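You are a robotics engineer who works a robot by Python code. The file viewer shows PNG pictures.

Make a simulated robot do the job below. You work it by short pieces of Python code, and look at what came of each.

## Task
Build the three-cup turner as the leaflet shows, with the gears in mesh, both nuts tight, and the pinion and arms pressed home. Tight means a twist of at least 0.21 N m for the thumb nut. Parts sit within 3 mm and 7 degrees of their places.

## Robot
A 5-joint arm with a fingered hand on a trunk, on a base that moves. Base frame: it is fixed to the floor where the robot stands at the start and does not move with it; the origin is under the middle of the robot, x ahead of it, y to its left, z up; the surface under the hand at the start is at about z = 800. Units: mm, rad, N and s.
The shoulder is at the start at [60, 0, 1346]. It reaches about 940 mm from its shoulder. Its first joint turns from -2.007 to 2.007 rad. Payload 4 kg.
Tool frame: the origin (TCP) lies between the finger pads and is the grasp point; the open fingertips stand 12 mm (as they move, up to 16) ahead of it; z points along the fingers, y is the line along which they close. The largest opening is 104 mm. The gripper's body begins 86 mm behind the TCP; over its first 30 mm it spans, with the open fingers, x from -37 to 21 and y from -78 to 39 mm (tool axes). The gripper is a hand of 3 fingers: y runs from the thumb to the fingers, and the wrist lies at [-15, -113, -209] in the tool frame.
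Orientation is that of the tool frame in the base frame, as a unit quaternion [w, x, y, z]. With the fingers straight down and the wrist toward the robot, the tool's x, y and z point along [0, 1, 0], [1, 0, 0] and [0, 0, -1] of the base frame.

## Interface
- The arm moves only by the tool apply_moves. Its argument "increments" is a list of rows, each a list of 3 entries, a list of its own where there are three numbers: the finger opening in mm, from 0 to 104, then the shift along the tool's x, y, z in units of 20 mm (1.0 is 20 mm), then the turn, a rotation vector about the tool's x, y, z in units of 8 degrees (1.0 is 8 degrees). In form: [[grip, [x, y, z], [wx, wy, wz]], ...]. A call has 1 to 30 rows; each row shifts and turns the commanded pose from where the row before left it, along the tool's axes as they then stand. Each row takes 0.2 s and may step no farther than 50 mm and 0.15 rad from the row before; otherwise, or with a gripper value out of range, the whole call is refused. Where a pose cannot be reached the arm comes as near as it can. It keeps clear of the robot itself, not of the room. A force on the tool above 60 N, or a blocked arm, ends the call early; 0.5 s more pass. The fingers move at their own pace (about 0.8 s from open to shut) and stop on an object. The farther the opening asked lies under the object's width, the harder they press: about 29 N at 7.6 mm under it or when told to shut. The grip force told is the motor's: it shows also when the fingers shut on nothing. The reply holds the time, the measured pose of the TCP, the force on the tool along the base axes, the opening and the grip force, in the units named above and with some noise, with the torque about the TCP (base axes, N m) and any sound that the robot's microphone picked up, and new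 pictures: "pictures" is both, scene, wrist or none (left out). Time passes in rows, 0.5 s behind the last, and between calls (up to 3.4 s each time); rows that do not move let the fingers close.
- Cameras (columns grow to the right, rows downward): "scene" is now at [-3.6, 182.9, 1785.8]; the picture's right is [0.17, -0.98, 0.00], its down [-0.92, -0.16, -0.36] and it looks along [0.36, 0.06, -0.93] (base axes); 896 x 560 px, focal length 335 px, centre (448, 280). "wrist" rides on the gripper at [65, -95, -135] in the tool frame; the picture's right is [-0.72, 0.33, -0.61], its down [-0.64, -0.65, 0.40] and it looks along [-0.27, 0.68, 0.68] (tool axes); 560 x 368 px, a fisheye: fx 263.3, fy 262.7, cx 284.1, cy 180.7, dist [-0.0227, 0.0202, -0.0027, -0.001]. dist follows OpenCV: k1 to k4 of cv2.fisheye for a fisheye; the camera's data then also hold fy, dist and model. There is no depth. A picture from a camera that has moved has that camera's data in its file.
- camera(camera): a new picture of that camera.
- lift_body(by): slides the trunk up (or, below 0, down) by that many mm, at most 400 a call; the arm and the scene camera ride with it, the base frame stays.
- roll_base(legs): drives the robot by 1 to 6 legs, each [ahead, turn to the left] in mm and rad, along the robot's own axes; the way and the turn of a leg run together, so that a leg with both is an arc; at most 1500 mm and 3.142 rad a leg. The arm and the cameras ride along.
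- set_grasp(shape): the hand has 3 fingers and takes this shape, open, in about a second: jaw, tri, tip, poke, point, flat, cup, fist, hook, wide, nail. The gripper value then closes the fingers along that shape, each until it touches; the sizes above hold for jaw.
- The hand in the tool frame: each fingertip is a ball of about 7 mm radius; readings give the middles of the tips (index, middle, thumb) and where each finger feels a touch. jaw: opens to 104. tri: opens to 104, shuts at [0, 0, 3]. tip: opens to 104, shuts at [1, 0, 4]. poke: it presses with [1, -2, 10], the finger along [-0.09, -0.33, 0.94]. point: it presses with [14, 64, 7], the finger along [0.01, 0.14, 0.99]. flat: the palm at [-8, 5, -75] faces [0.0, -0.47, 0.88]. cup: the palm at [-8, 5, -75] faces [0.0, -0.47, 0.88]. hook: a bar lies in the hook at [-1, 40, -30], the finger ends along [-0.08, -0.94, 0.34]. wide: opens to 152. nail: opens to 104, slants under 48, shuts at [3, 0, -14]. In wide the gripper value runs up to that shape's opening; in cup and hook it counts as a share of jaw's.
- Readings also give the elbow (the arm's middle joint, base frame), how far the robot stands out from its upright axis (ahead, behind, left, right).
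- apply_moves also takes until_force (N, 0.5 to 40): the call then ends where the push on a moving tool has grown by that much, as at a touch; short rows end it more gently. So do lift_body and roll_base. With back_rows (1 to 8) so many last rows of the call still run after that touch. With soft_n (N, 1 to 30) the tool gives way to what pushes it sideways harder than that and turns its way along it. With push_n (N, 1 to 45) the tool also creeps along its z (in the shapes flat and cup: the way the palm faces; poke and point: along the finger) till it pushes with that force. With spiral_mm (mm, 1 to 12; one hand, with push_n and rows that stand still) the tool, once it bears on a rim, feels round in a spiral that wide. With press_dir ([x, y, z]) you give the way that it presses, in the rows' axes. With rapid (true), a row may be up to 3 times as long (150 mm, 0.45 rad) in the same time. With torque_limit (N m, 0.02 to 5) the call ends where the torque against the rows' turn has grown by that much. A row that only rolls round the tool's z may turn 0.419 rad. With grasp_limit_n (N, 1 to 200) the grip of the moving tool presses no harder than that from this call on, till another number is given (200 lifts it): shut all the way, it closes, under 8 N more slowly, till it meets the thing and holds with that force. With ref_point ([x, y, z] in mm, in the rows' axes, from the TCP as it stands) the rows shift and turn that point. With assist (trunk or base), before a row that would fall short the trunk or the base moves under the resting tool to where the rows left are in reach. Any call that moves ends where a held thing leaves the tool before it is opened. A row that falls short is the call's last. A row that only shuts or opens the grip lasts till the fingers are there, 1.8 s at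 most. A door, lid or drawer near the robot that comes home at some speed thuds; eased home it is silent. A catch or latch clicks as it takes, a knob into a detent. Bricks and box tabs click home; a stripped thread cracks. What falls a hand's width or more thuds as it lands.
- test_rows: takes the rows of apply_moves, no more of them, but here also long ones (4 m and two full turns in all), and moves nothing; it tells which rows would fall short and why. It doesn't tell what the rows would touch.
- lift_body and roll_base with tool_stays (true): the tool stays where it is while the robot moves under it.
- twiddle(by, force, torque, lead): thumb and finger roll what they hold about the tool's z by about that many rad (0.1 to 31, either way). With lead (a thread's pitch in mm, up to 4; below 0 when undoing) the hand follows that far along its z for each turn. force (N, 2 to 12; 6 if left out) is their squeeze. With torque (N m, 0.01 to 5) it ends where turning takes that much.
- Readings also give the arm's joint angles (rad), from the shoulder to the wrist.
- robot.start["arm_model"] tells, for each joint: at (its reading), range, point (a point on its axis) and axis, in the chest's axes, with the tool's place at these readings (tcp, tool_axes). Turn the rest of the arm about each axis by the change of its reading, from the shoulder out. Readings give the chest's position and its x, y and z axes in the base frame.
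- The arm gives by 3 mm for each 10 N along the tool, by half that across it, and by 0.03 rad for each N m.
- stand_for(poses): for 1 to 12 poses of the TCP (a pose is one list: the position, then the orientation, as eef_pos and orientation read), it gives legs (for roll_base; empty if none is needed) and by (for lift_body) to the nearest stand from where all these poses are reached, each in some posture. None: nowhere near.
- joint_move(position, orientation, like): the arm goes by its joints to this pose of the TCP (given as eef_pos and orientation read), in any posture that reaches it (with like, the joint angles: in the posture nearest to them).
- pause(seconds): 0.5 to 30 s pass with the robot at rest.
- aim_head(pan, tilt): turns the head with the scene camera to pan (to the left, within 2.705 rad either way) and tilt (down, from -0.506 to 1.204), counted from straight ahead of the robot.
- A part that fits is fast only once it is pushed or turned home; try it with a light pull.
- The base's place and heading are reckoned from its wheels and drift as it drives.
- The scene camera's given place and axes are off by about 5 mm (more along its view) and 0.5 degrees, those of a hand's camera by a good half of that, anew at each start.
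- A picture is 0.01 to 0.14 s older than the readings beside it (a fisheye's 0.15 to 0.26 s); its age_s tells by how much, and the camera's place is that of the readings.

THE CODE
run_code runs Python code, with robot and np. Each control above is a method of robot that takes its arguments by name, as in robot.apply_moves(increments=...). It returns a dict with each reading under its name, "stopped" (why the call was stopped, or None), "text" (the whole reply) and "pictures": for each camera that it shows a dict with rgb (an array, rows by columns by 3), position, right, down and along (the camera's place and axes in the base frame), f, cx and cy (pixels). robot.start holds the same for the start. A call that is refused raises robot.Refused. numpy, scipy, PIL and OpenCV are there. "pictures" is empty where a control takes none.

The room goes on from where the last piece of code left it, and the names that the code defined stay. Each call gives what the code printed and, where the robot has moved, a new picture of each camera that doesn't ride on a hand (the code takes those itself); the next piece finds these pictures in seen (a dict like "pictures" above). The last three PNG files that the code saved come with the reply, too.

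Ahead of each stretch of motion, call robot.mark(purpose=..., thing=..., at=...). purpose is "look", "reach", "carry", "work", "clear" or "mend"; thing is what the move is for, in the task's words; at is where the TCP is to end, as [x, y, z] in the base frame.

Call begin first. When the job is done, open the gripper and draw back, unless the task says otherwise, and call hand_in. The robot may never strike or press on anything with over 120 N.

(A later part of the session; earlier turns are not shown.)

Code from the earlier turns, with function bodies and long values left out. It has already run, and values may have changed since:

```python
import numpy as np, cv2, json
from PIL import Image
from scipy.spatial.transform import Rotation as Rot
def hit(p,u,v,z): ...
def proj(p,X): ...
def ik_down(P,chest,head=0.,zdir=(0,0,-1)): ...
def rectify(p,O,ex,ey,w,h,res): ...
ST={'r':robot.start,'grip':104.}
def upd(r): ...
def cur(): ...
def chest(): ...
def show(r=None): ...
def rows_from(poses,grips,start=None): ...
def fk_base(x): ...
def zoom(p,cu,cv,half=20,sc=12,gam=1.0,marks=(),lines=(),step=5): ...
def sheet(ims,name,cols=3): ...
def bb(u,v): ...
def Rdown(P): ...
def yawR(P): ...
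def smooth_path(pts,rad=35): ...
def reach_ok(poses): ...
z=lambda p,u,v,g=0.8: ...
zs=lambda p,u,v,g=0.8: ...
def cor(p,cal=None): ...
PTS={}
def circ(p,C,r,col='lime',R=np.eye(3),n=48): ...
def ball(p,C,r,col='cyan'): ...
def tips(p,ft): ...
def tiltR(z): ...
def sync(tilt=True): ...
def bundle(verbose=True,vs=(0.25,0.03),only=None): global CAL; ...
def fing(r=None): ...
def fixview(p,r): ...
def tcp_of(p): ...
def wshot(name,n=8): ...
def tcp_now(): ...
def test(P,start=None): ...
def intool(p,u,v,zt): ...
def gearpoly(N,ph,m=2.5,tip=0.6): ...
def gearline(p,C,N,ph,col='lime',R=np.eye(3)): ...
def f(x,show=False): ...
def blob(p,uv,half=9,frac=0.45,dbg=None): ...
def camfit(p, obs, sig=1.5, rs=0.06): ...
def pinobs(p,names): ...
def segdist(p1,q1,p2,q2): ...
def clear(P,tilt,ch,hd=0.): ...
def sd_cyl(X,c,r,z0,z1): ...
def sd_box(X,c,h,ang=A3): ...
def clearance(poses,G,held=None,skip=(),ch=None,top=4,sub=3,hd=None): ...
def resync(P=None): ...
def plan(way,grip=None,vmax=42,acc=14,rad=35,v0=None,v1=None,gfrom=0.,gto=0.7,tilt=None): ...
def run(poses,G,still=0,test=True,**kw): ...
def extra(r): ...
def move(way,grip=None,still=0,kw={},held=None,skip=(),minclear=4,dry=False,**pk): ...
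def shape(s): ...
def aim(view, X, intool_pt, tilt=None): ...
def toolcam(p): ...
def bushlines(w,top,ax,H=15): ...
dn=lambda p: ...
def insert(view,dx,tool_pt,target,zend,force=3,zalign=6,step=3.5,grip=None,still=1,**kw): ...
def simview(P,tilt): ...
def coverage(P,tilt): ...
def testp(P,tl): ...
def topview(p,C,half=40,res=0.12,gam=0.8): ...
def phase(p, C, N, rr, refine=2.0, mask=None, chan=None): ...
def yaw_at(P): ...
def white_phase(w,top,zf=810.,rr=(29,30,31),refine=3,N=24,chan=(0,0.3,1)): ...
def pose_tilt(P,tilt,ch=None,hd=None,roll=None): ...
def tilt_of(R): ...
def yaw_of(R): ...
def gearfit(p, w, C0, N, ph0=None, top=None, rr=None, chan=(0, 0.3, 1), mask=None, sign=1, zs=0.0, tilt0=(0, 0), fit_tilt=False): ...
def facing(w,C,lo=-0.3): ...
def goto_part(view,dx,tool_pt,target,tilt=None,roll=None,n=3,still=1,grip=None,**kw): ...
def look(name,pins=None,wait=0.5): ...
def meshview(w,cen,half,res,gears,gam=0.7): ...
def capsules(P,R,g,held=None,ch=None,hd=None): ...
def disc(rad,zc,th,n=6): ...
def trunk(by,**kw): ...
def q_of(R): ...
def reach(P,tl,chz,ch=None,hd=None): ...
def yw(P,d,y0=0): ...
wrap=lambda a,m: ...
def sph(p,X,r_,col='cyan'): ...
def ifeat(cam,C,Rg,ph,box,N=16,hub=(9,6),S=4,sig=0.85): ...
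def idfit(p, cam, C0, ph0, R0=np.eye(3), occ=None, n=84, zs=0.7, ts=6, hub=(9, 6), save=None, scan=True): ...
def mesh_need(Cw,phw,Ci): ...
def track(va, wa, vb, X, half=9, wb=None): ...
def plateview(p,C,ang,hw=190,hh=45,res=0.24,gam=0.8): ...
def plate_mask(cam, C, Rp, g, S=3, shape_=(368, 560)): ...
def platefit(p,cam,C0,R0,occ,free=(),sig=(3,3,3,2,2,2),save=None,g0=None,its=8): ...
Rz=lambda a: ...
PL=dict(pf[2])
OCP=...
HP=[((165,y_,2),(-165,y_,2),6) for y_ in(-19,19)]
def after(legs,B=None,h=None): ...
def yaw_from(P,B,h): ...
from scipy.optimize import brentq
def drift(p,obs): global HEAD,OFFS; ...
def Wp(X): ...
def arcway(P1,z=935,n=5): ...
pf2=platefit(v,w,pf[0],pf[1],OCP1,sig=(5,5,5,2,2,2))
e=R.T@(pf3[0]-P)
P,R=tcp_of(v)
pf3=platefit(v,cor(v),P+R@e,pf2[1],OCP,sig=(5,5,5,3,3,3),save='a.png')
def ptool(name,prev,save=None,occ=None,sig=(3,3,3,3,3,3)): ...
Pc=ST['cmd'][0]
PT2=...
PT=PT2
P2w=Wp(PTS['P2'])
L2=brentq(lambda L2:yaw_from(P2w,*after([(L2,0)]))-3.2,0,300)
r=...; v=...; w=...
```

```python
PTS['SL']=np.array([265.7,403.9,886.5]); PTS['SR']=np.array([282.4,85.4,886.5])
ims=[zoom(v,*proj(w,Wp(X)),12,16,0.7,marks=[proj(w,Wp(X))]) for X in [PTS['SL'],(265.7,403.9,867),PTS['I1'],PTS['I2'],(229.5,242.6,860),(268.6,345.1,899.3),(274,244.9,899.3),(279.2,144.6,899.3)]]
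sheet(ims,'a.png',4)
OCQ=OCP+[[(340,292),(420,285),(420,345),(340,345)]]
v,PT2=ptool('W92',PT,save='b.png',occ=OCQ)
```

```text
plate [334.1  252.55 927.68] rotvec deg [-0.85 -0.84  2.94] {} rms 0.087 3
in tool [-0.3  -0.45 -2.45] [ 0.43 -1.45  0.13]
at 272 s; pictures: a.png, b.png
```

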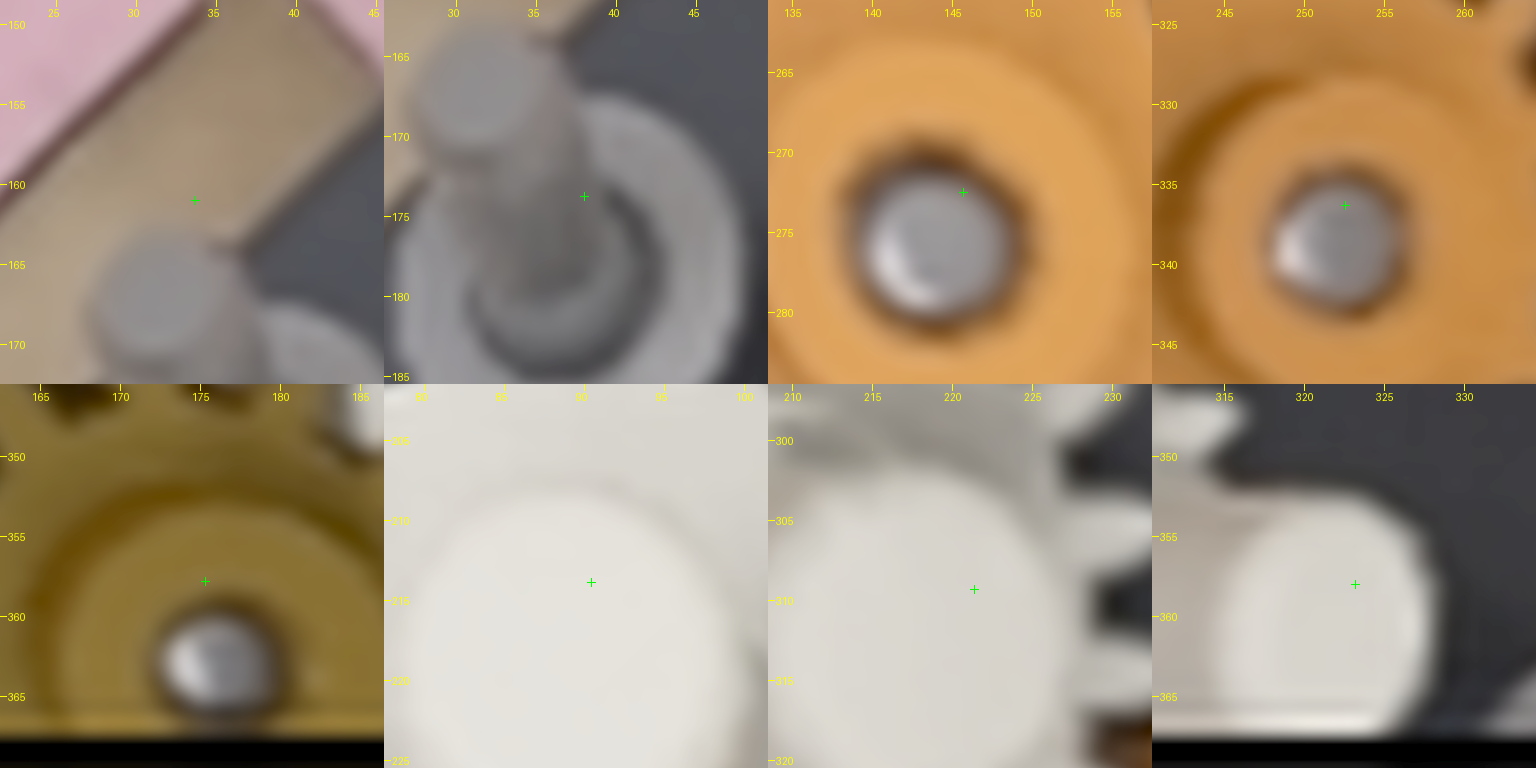

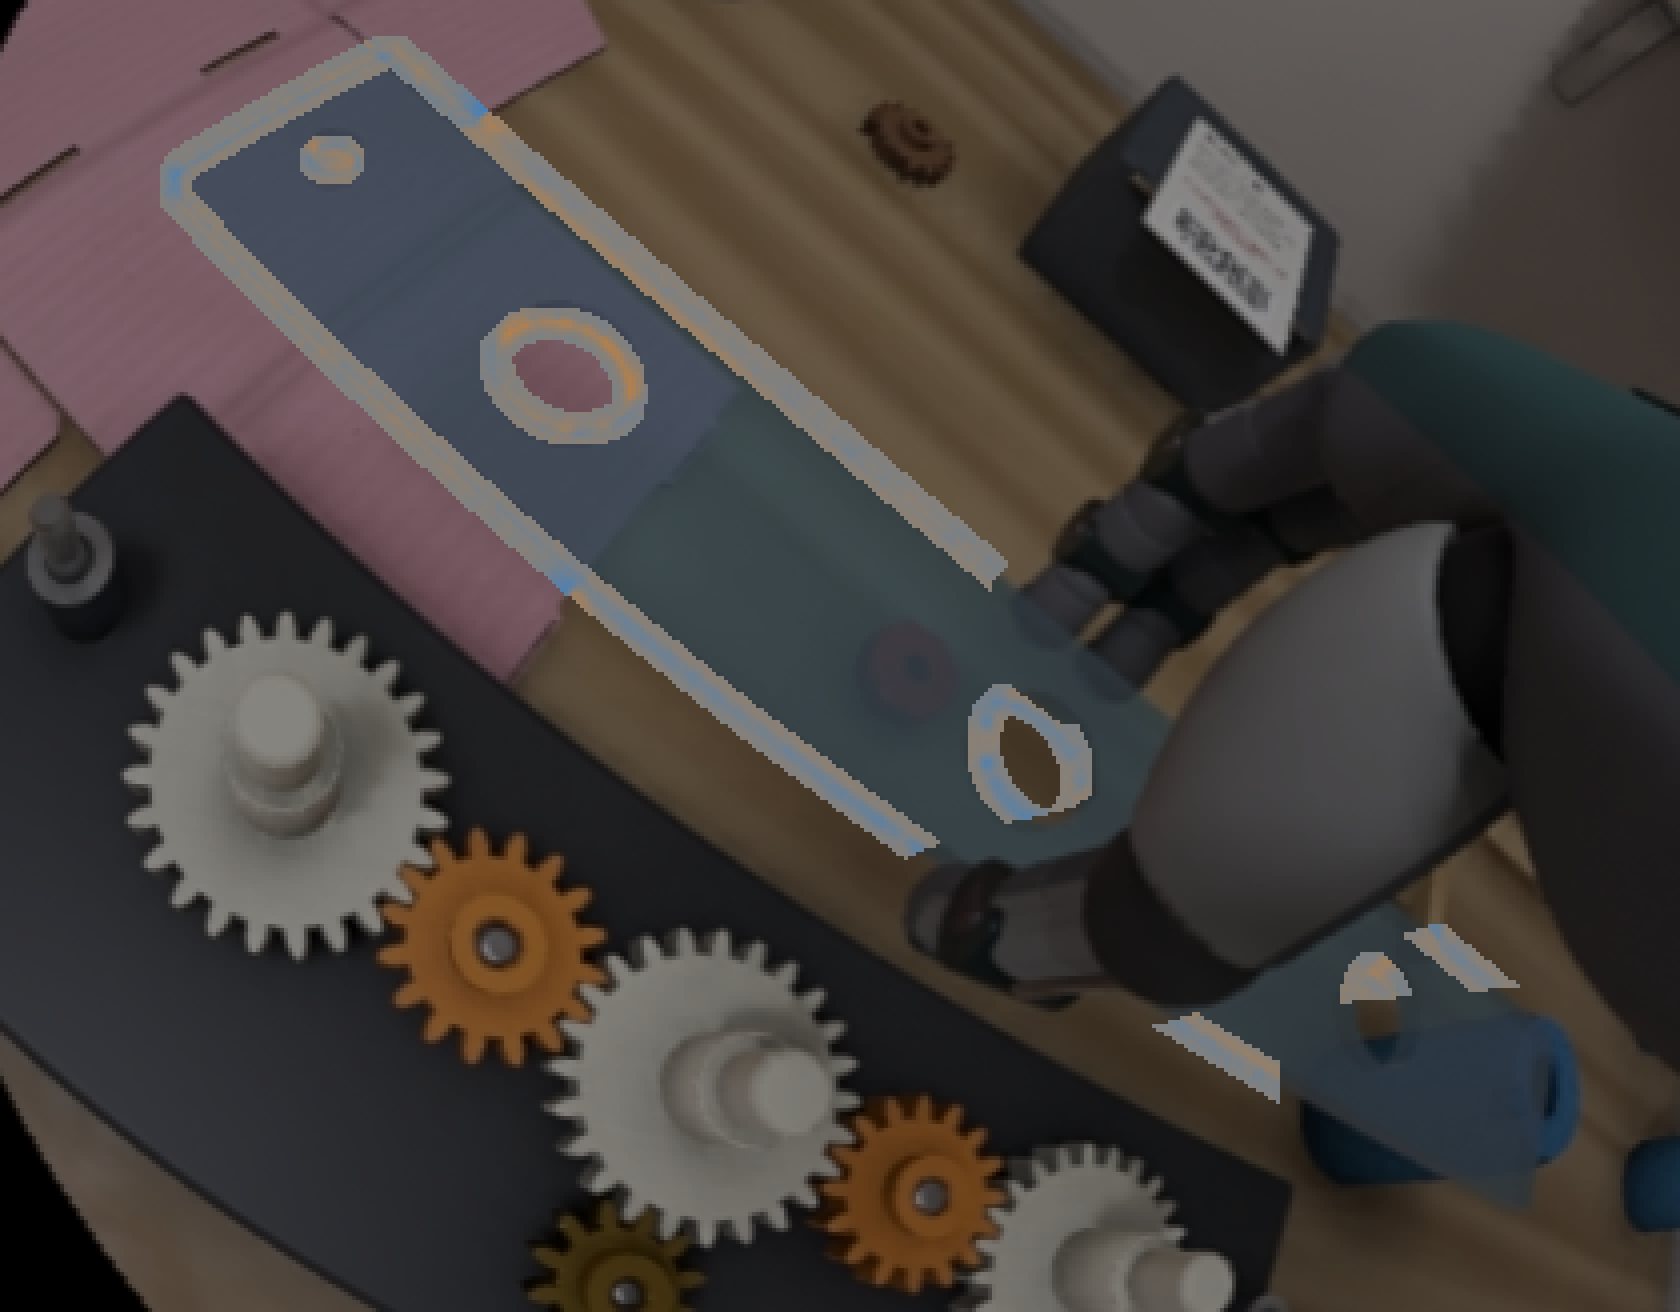

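```python
PT=PT2
for X,uv in [(PTS['SL'],(32.0,166.9)),((265.7,403.9,867),(36.6,179.3)),(PTS['I1'],(144.2,275.9)),(PTS['I2'],(252.4,338.4)),(PTS['M'],(176.4,363.0))]: print(np.round(X,1),hit(w,*uv,X[2]))
obs=[(PTS['SL'],(32.0,166.9)),(PTS['I1'],(144.2,275.9)),(PTS['I2'],(252.4,338.4)),(PTS['M'],(176.4,363.0))]
drift(v,obs)
print(Wp(PTS['SL']),Wp(PTS['SR']),Wp(PTS['P2']))
for k,C_ in(('P1',(268.6,345.1)),('P2',(274,244.9))):
    g=gearfit(v,w,Wp([*C_,859.3]),24); print(k,Wp([*C_,859.3]))
```

```text
[265.7 403.9 886.5] [259.75 406.98 886.5 ]
[265.7 403.9 867. ] [259.74 406.95 867.  ]
[271.2 295.  863.9] [266.96 300.19 863.94]
[276.6 194.8 863.9] [274.3  199.93 863.9 ]
[229.5 242.6 863.1] [225.47 246.38 863.14]
OFFS [ 0.62 -0.    0.  ] HEAD deg 0.9528679126822782 res [-1.2 -1.1  0.7  0.8  0.3  0.7  0.4 -0.7]
[259.56 408.26 886.5 ] [281.56  90.08 886.5 ] [270.51 249.42 860.7 ]
gear centre [264.1  349.35] z 859.3 tilt deg [0. 0.] phase 13.6 amp 51.9
P1 [263.44 349.52 859.3 ]
gear centre [270.21 251.09] z 859.3 tilt deg [0. 0.] phase 12.4 amp 45.5
P2 [270.51 249.42 859.3 ]
at 272 s; pictures: none, as the robot has not moved
```

```python
def cmd_for(view,dx,tool_pt,target,t1,r1):
    P,R=tcp_of(view); Pc,Rc=ST['cmd']; E=R@pose_tilt(Pc,ST['tilt'],roll=ST['roll']).T
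    T=np.array(target,float)-R@np.array(tool_pt)
    for _ in range(3): R1=E@pose_tilt(T,t1,roll=r1); T=np.array(target,float)-R1@np.array(tool_pt)
    return Pc+(T-(P+dx[:3])),R1
def move_roll(way,roll1,still=0,kw={},frac=0.6,held=None,skip=(),check=True,grip=None,**pk):
    r0=ST['roll']; poses,G=plan(way,grip,**pk); n=len(poses)
    poses=[(p_,pose_tilt(p_,tilt_of(R_),roll=r0+(roll1-r0)*min(1,(k+1)/n/frac))) for k,(p_,R_) in enumerate(poses)]
    if check: assert clearance(poses,G,held,skip)>4
    ST['roll']=roll1; return run(poses,G,still,**kw)
for ro in(0,-1,-1.3,-1.6):
    T,R1=cmd_for(v,np.zeros(3),PT[0],[270.63,250.06,901.5],0,ro); print(ro,T,np.degrees(Rot.from_matrix(R1@PT[1]).as_rotvec()))
T,R1=cmd_for(v,np.zeros(3),PT[0],[270.63,250.06,901.5],0,-1.3)
r=move_roll([(T[0],T[1],924),T],-1.3,still=4,check=False,vmax=16,acc=5,rad=10); fing()
v=wshot('W93'); w=cor(v)
Image.fromarray(v['rgb']).resize((1400,920),Image.LANCZOS).save('b.png')
```

```text
0 [271.53 251.01 899.82] [-0.85 -0.84  2.96]
-1 [271.53 250.99 899.82] [-1.44 -0.87  3.85]
-1.3 [271.53 250.99 899.82] [-1.62 -0.87  4.11]
-1.6 [271.53 250.98 899.82] [-1.8  -0.88  4.38]
t 274.9 stop None | pos [271.2, 249.4, 900.1] z [0.002, -0.013, -1.0] yaw 4.0 | F [-0.9, 0.1, -1.1] T [-0.03, 0.01, -0.02] | open 45.8 gf 5.5 | chest [-125.4, 154.9, 1141.2]
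tips [[8.3, 30.1, 3.8], [-9.3, 29.8, 3.7], [0.9, -30.7, 3.5]] touch [[8.3, 24.9, 3.9], [-9.7, 25.6, 4.2], [1.5, -25.3, 2.1]] meanF [0.11, 0.04, -1.48]
at 275 s; pictures: scene, b.png
```

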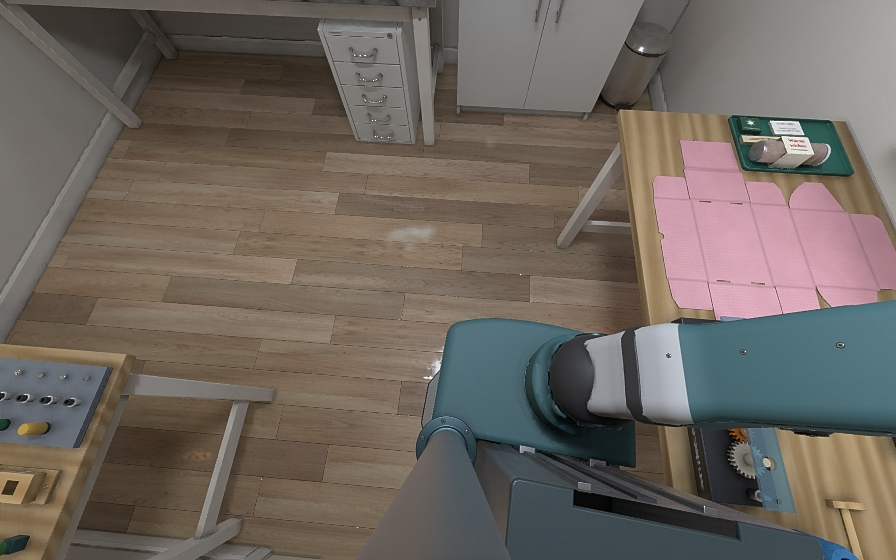

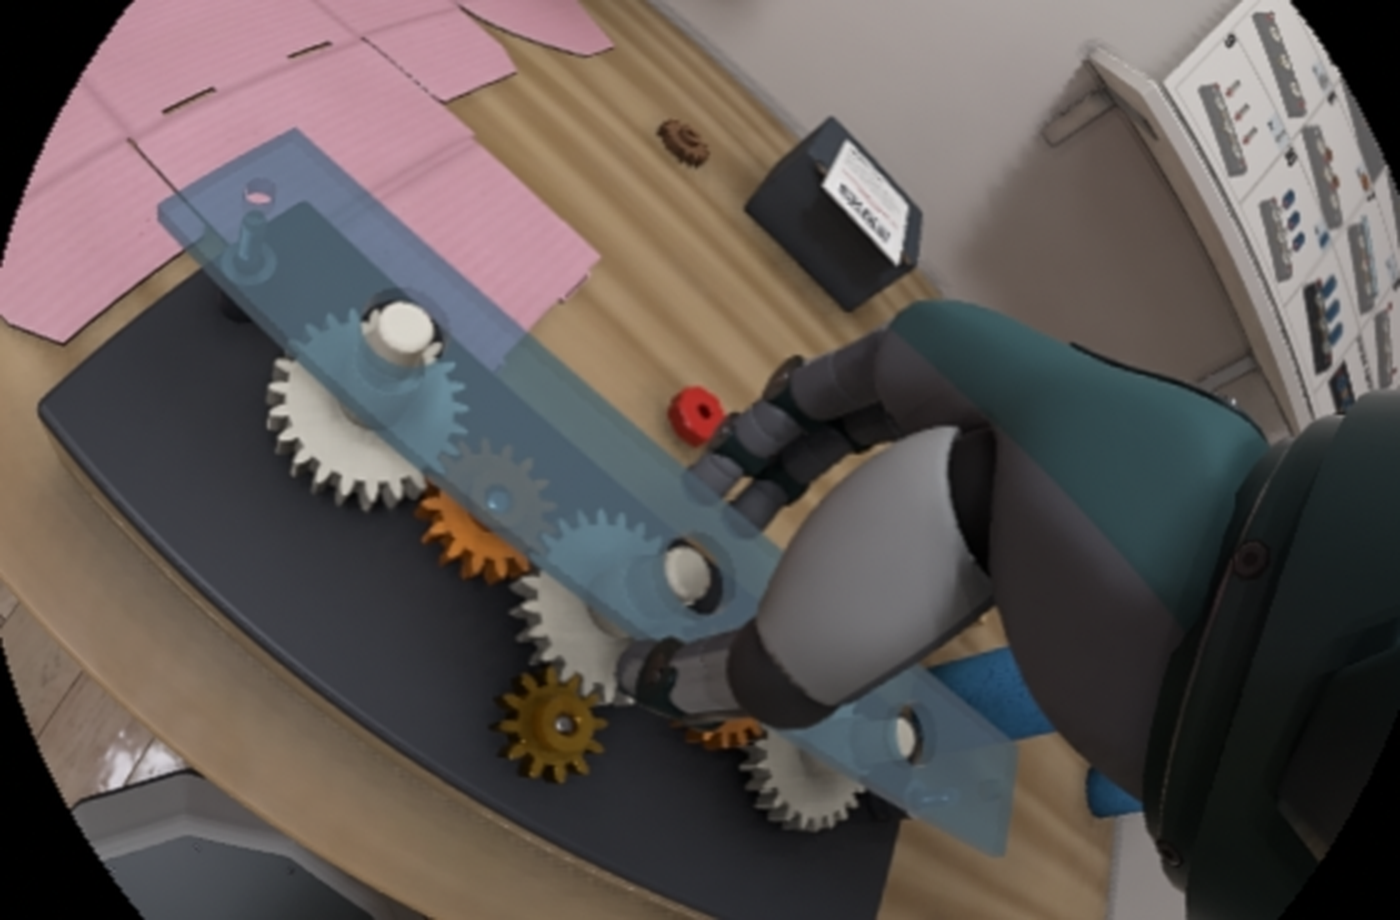

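```python
def enh(p,cu,cv,half,sc,lines=(),marks=(),lo=1,hi=99.5):
    q=dict(p); I=p['rgb'].astype(np.float32); x0,y0=int(cu)-half,int(cv)-half; ROI=I[max(y0,0):y0+2*half,max(x0,0):x0+2*half].mean(2); a,b_=np.percentile(ROI,[lo,hi])
    g=I.mean(2,keepdims=True); q['rgb']=np.clip((g-a)/(b_-a)*230+10+(I-g)*0.8,0,255).astype(np.uint8); return zoom(q,cu,cv,half,sc,1.0,marks,lines)
v=wshot('W93',24); w=cor(v); P,R=tcp_of(v)
C,Rp=P+R@PT[0],R@PT[1]; ims=[]
for s,k in((1,'SL'),(-1,'SR')):
    H=C+Rp@[0,s*PL['hs'],0]; St=Wp(PTS[k]); print(k,H,H-Rp@[0,0,6.5],St)
    u=proj(w,H-[0,0,13])
    ims.append(enh(v,*u,26,15))
    ims.append(enh(v,*u,26,15,lines=[circ(w,H,5.15,'red',Rp),circ(w,H-Rp@[0,0,6.5],5.15,'orange',Rp),circ(w,St,3,'lime'),circ(w,[*St[:2],867],9,'lime')]))
sheet(ims,'a.png',2)
```

```text
SL [259.01 407.06 897.92] [259.09 406.87 891.42] [259.56 408.26 886.5 ]
SR [282.41  91.32 907.33] [282.49  91.14 900.83] [281.56  90.08 886.5 ]
at 275 s; pictures: a.png
```

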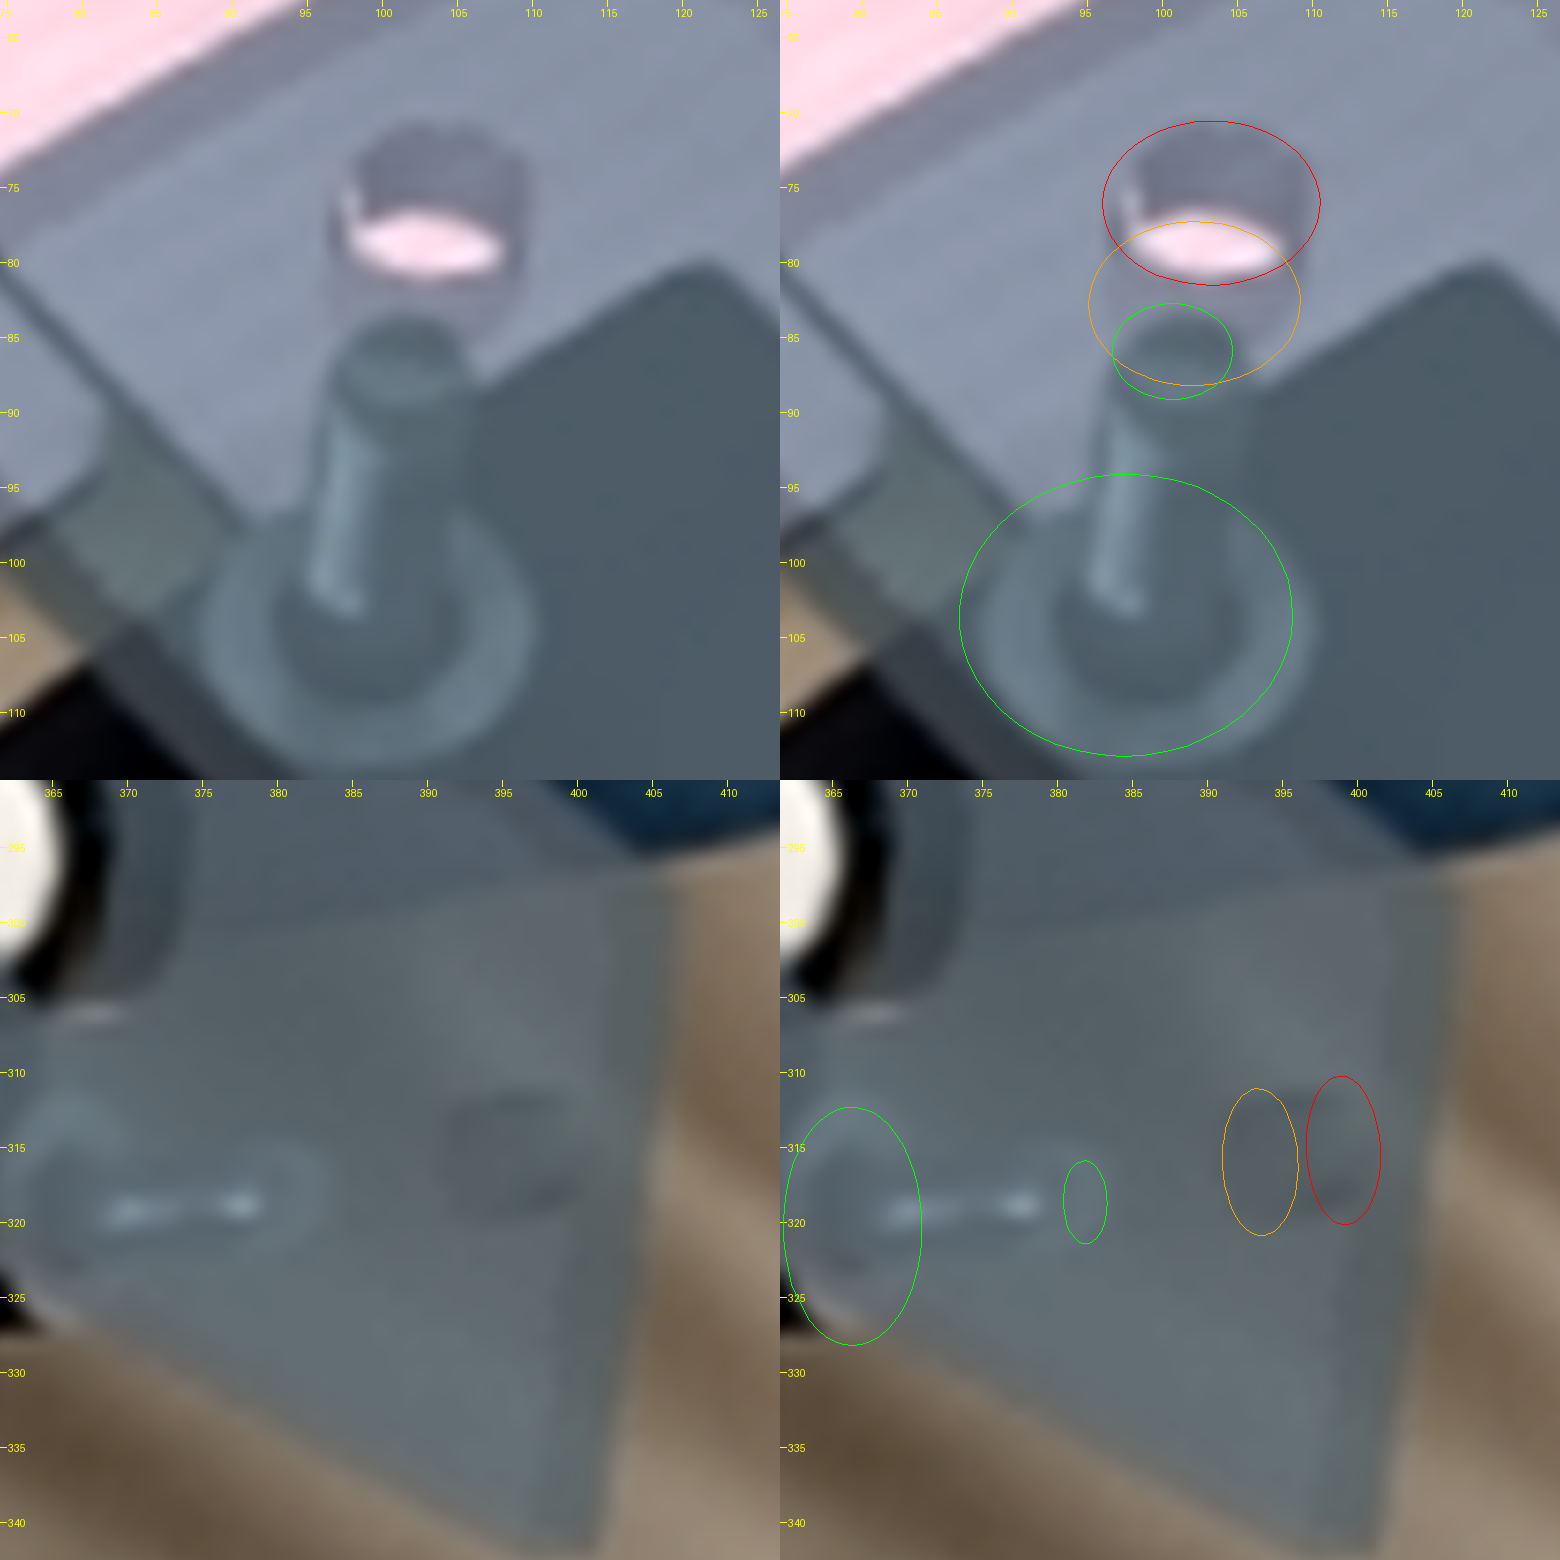

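```python
print(hit(w,101.3,86.6,886.5),hit(w,382,318.2,886.5),hit(w,101.3,86.6,887.2),hit(w,382,318.2,887.2))
Pc=ST['cmd'][0]
r=move_roll([Pc+[-0.35,0.1,-2],Pc+[-0.35,0.1,-11]],-1.12,still=3,check=False,vmax=4,acc=3,rad=2,frac=0.3); fing()
def ends(name):
    v=wshot(name,24); w=cor(v); P,R=tcp_of(v); C,Rp=P+R@PT[0],R@PT[1]; ims=[]
    for s,k in((1,'SL'),(-1,'SR')):
        H=C+Rp@[0,s*PL['hs'],0]; St=Wp(PTS[k]); print(k,H,H-Rp@[0,0,6.5],St); u=proj(w,H-[0,0,8])
        ims.append(enh(v,*u,26,15)); ims.append(enh(v,*u,26,15,lines=[circ(w,H,4.75,'red',Rp),circ(w,H-Rp@[0,0,6.5],4.75,'orange',Rp),circ(w,St,3,'lime'),circ(w,[*St[:2],867],9,'lime')]))
    sheet(ims,'a.png',2); return v,w
v,w=ends('W94')
```

```text
[259.58 407.46 886.5 ] [282.13  90.   886.5 ] [259.14 407.   887.2 ] [281.59  91.05 887.2 ]
t 276.4 stop None | pos [270.7, 249.6, 888.1] z [0.002, -0.013, -1.0] yaw 4.0 | F [-0.9, -0.1, -0.3] T [-0.02, 0.01, -0.02] | open 45.8 gf 6.1 | chest [-125.4, 154.9, 1141.2]
tips [[8.3, 30.1, 3.8], [-9.3, 29.8, 3.7], [0.9, -30.7, 3.5]] touch [[8.2, 24.8, 3.7], [-8.9, 25.4, 4.3], [1.0, -24.5, 3.2]] meanF [-0.36, 0.31, -1.18]
SL [258.51 407.16 885.96] [258.59 406.97 879.46] [259.56 408.26 886.5 ]
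SR [281.86  91.42 895.33] [281.94  91.24 888.83] [281.56  90.08 886.5 ]
at 276 s; pictures: scene, a.png
```

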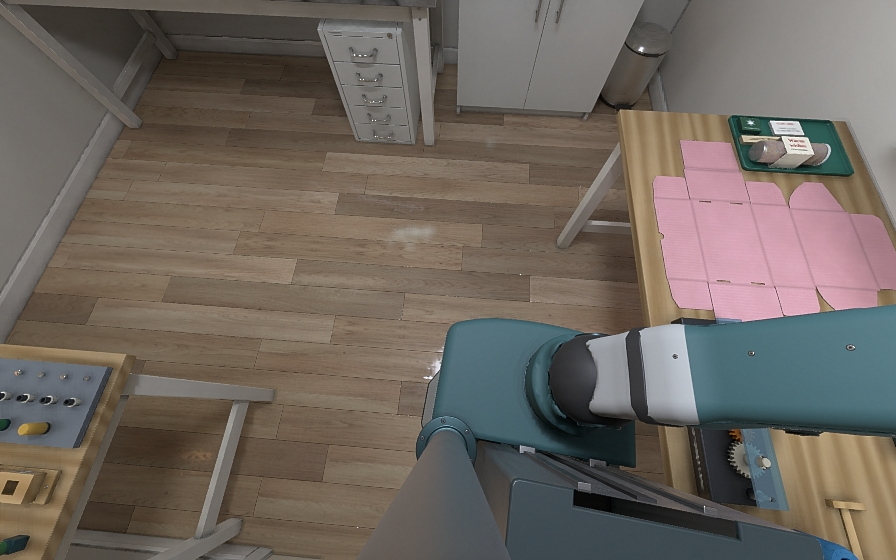

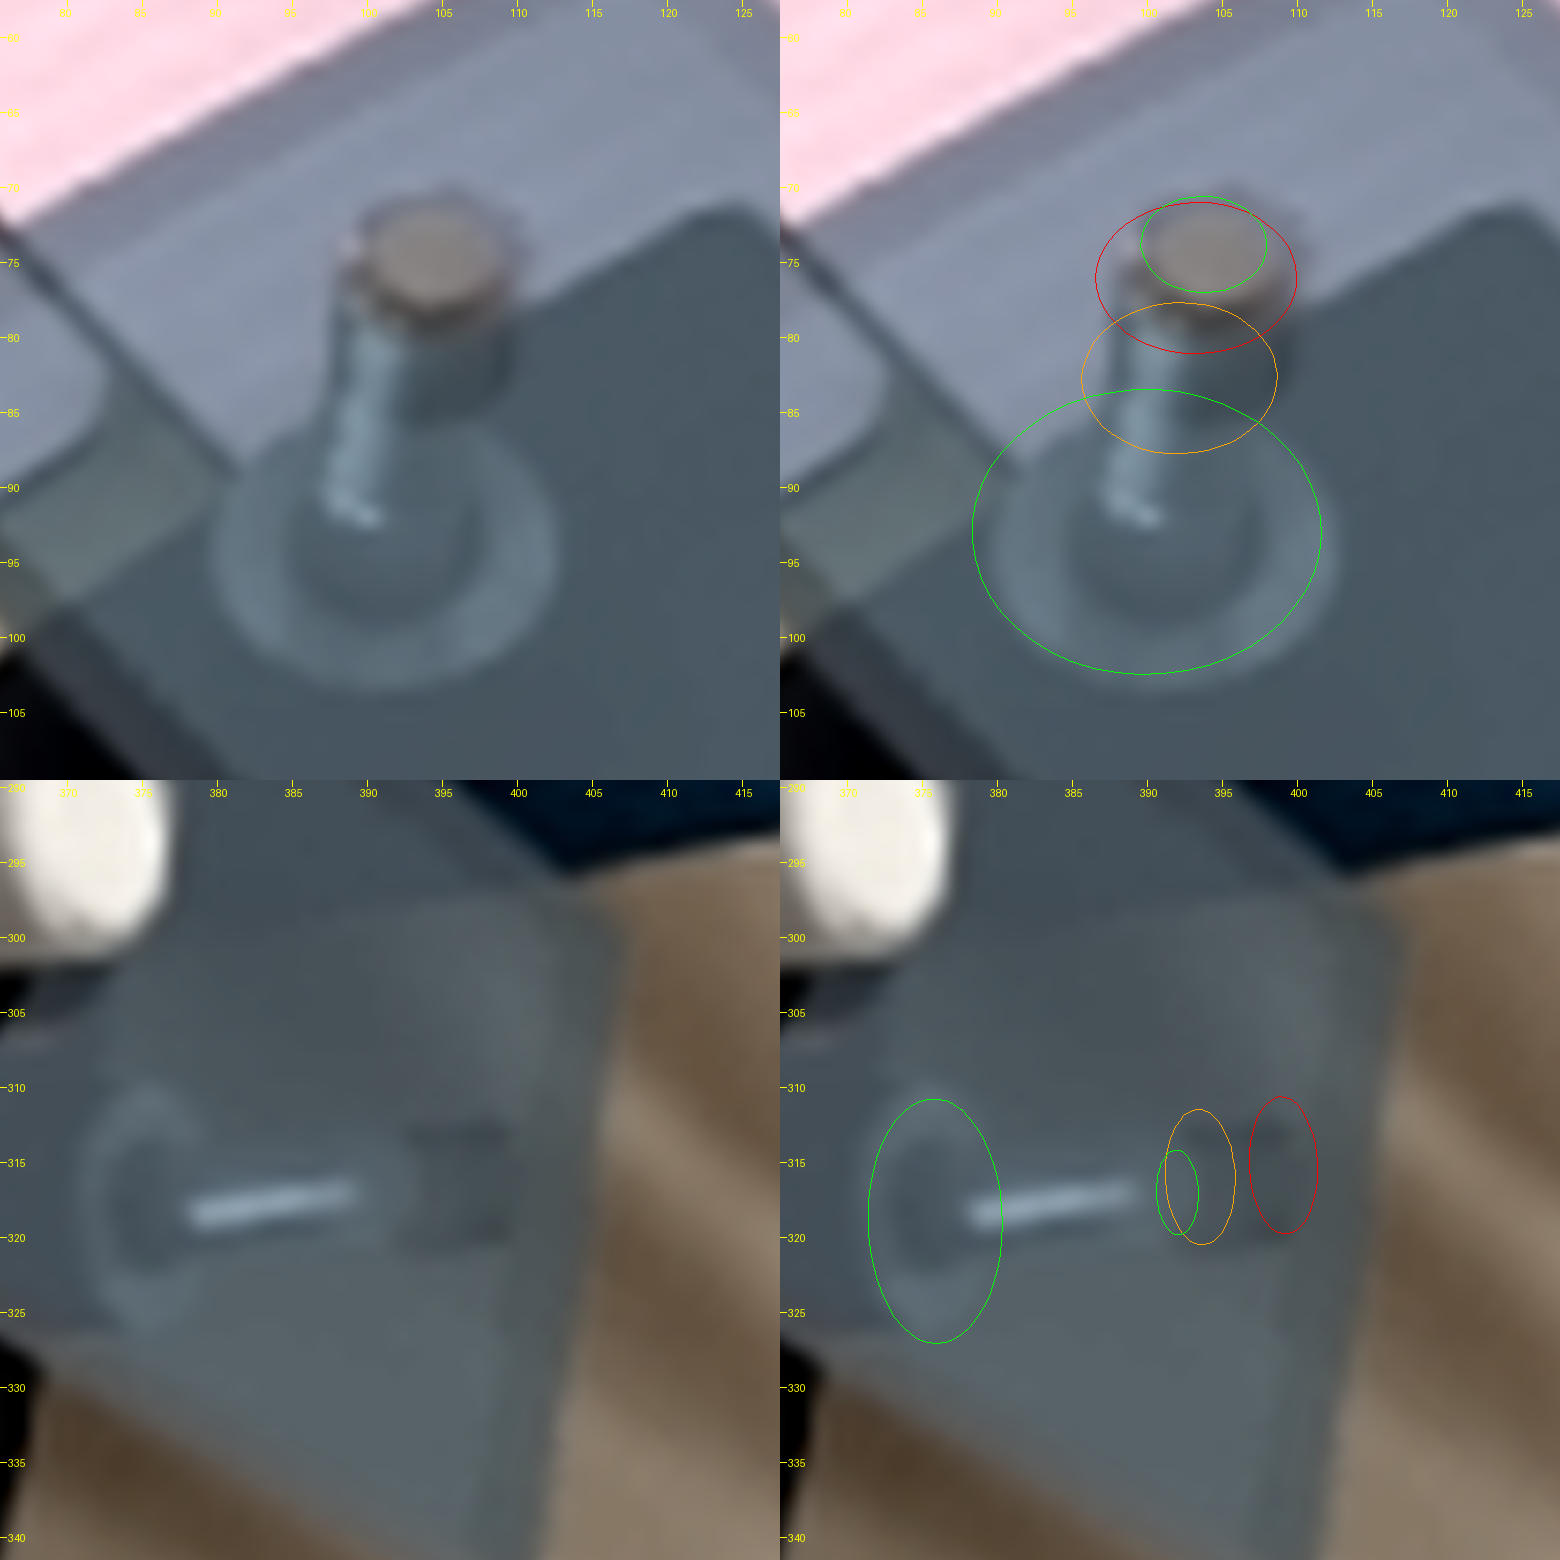

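```python
Pc=ST['cmd'][0]
Ps=[Pc+[0.25,0,-k] for k in(1.5,3.5,6,8.5,11)]
r=run([(P_,pose_tilt(P_,0)) for P_ in Ps],[0]*5,still=2,until_force=2.5); fing()
v,w=ends('W95')
Image.fromarray(v['rgb']).resize((1400,920),Image.LANCZOS).save('b.png')
```

```text
t 278.0 stop None | pos [270.6, 250.2, 877.0] z [0.002, -0.013, -1.0] yaw 4.0 | F [0.0, -0.4, -1.9] T [0.02, -0.01, -0.01] | open 45.9 gf 5.7 | chest [-125.4, 154.9, 1141.2]
tips [[8.3, 30.1, 3.8], [-9.3, 29.8, 3.7], [0.9, -30.7, 3.5]] touch [[7.5, 25.1, 3.3], [-9.2, 25.9, 3.6], [0.8, -25.2, 2.6]] meanF [0.14, -0.06, -0.99]
SL [258.44 407.71 874.82] [258.51 407.52 868.32] [259.56 408.26 886.5 ]
SR [281.76  91.98 884.35] [281.84  91.79 877.85] [281.56  90.08 886.5 ]
at 278 s; pictures: scene, a.png, b.png
```

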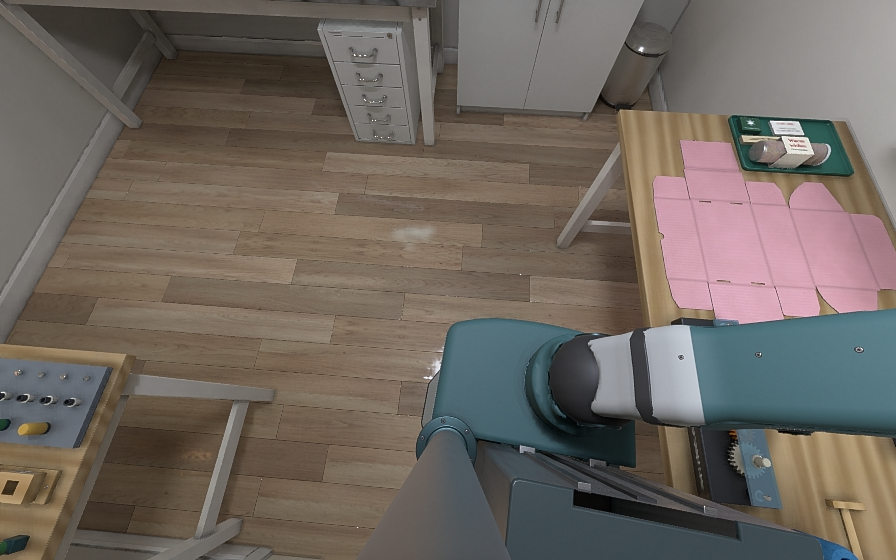

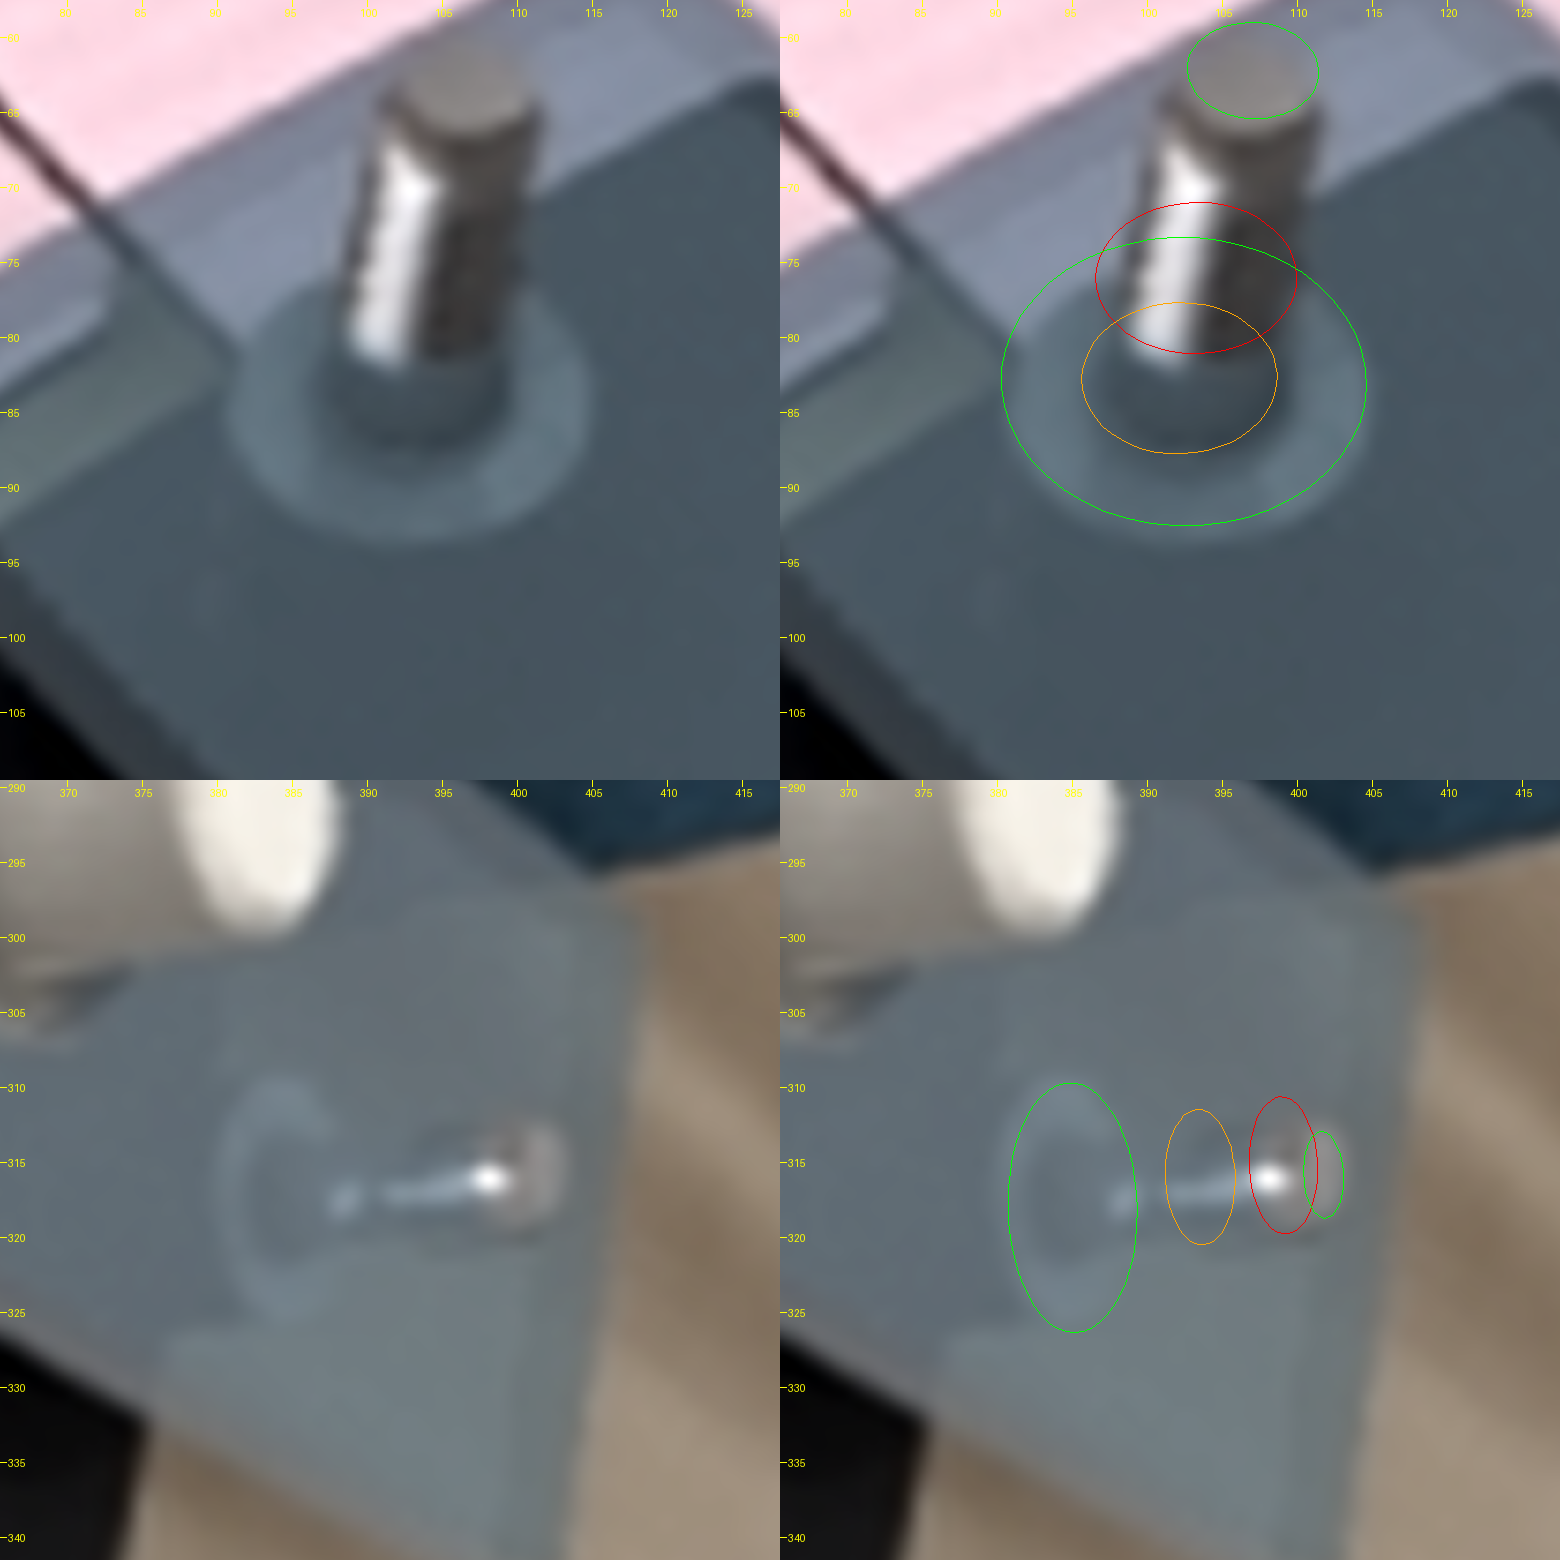

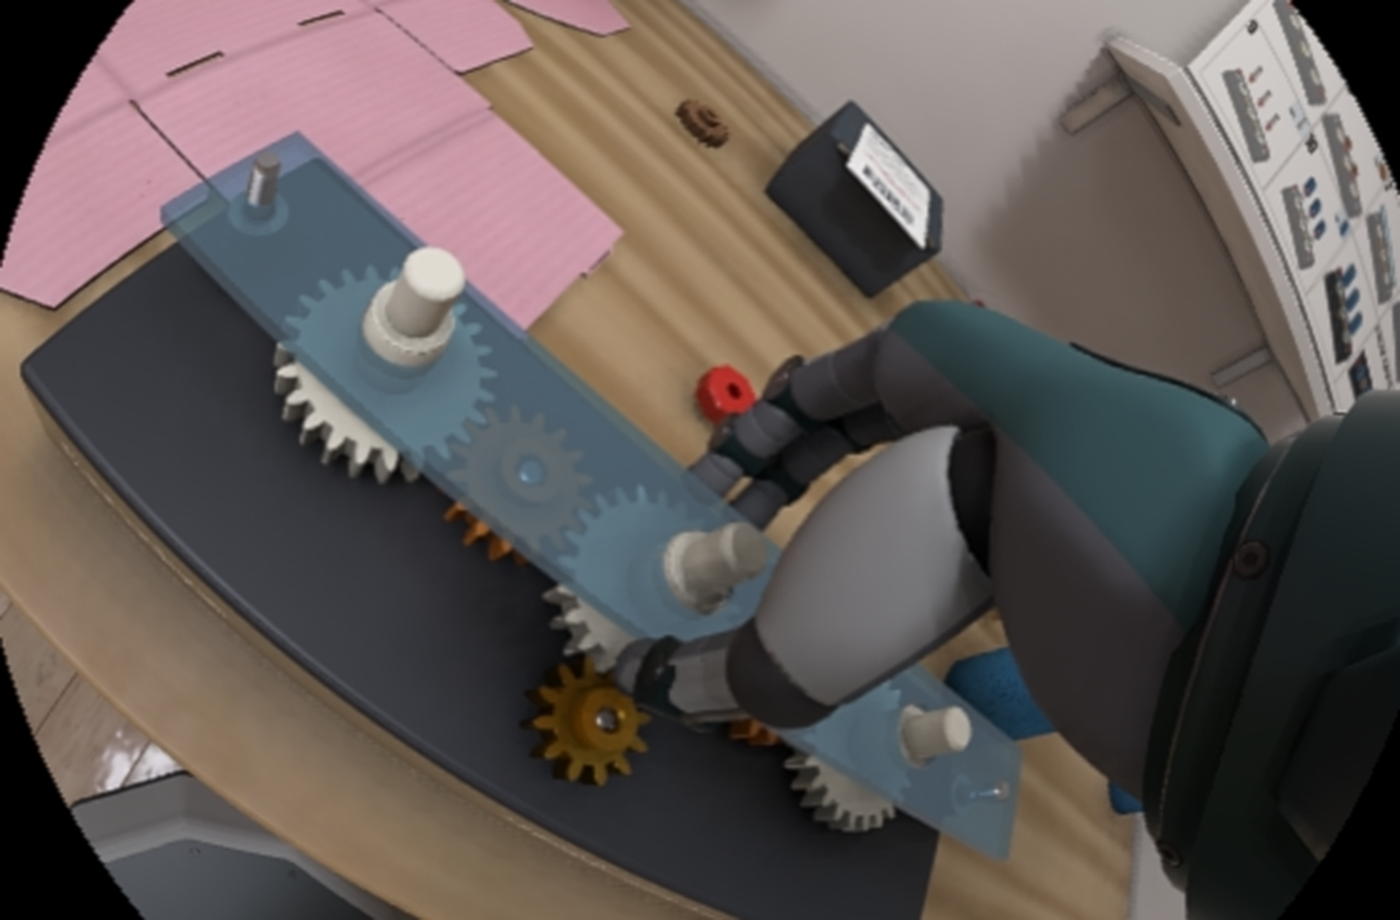

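```python
robot.mark(purpose='clear',thing='clear plate',at=[271,250,925])
r=run([ST['cmd']],[57],still=1); fing()
PT=(PT[0]+[0,0,5.5],PT[1])
v,w=ends('W96'); P,R=tcp_of(v)
Image.fromarray(v['rgb']).resize((1400,920),Image.LANCZOS).save('b.png')
```

```text
t 279.5 stop None | pos [272.4, 250.4, 877.7] z [0.003, -0.011, -1.0] yaw 4.0 | F [4.1, 1.8, 1.0] T [0.04, -0.06, -0.01] | open 55.2 gf 0.0 | chest [-125.1, 155.0, 1141.2]
tips [[7.9, 34.9, 4.1], [-9.7, 36.1, 3.7], [0.6, -34.5, 3.1]] touch [None, None, [2.8, -37.9, 11.0]] meanF [1.23, 0.11, -0.36]
SL [260.33 407.93 869.94] [260.43 407.74 863.44] [259.56 408.26 886.5 ]
SR [283.59  92.18 879.13] [283.68  91.99 872.64] [281.56  90.08 886.5 ]
at 280 s; pictures: scene, a.png, b.png
```

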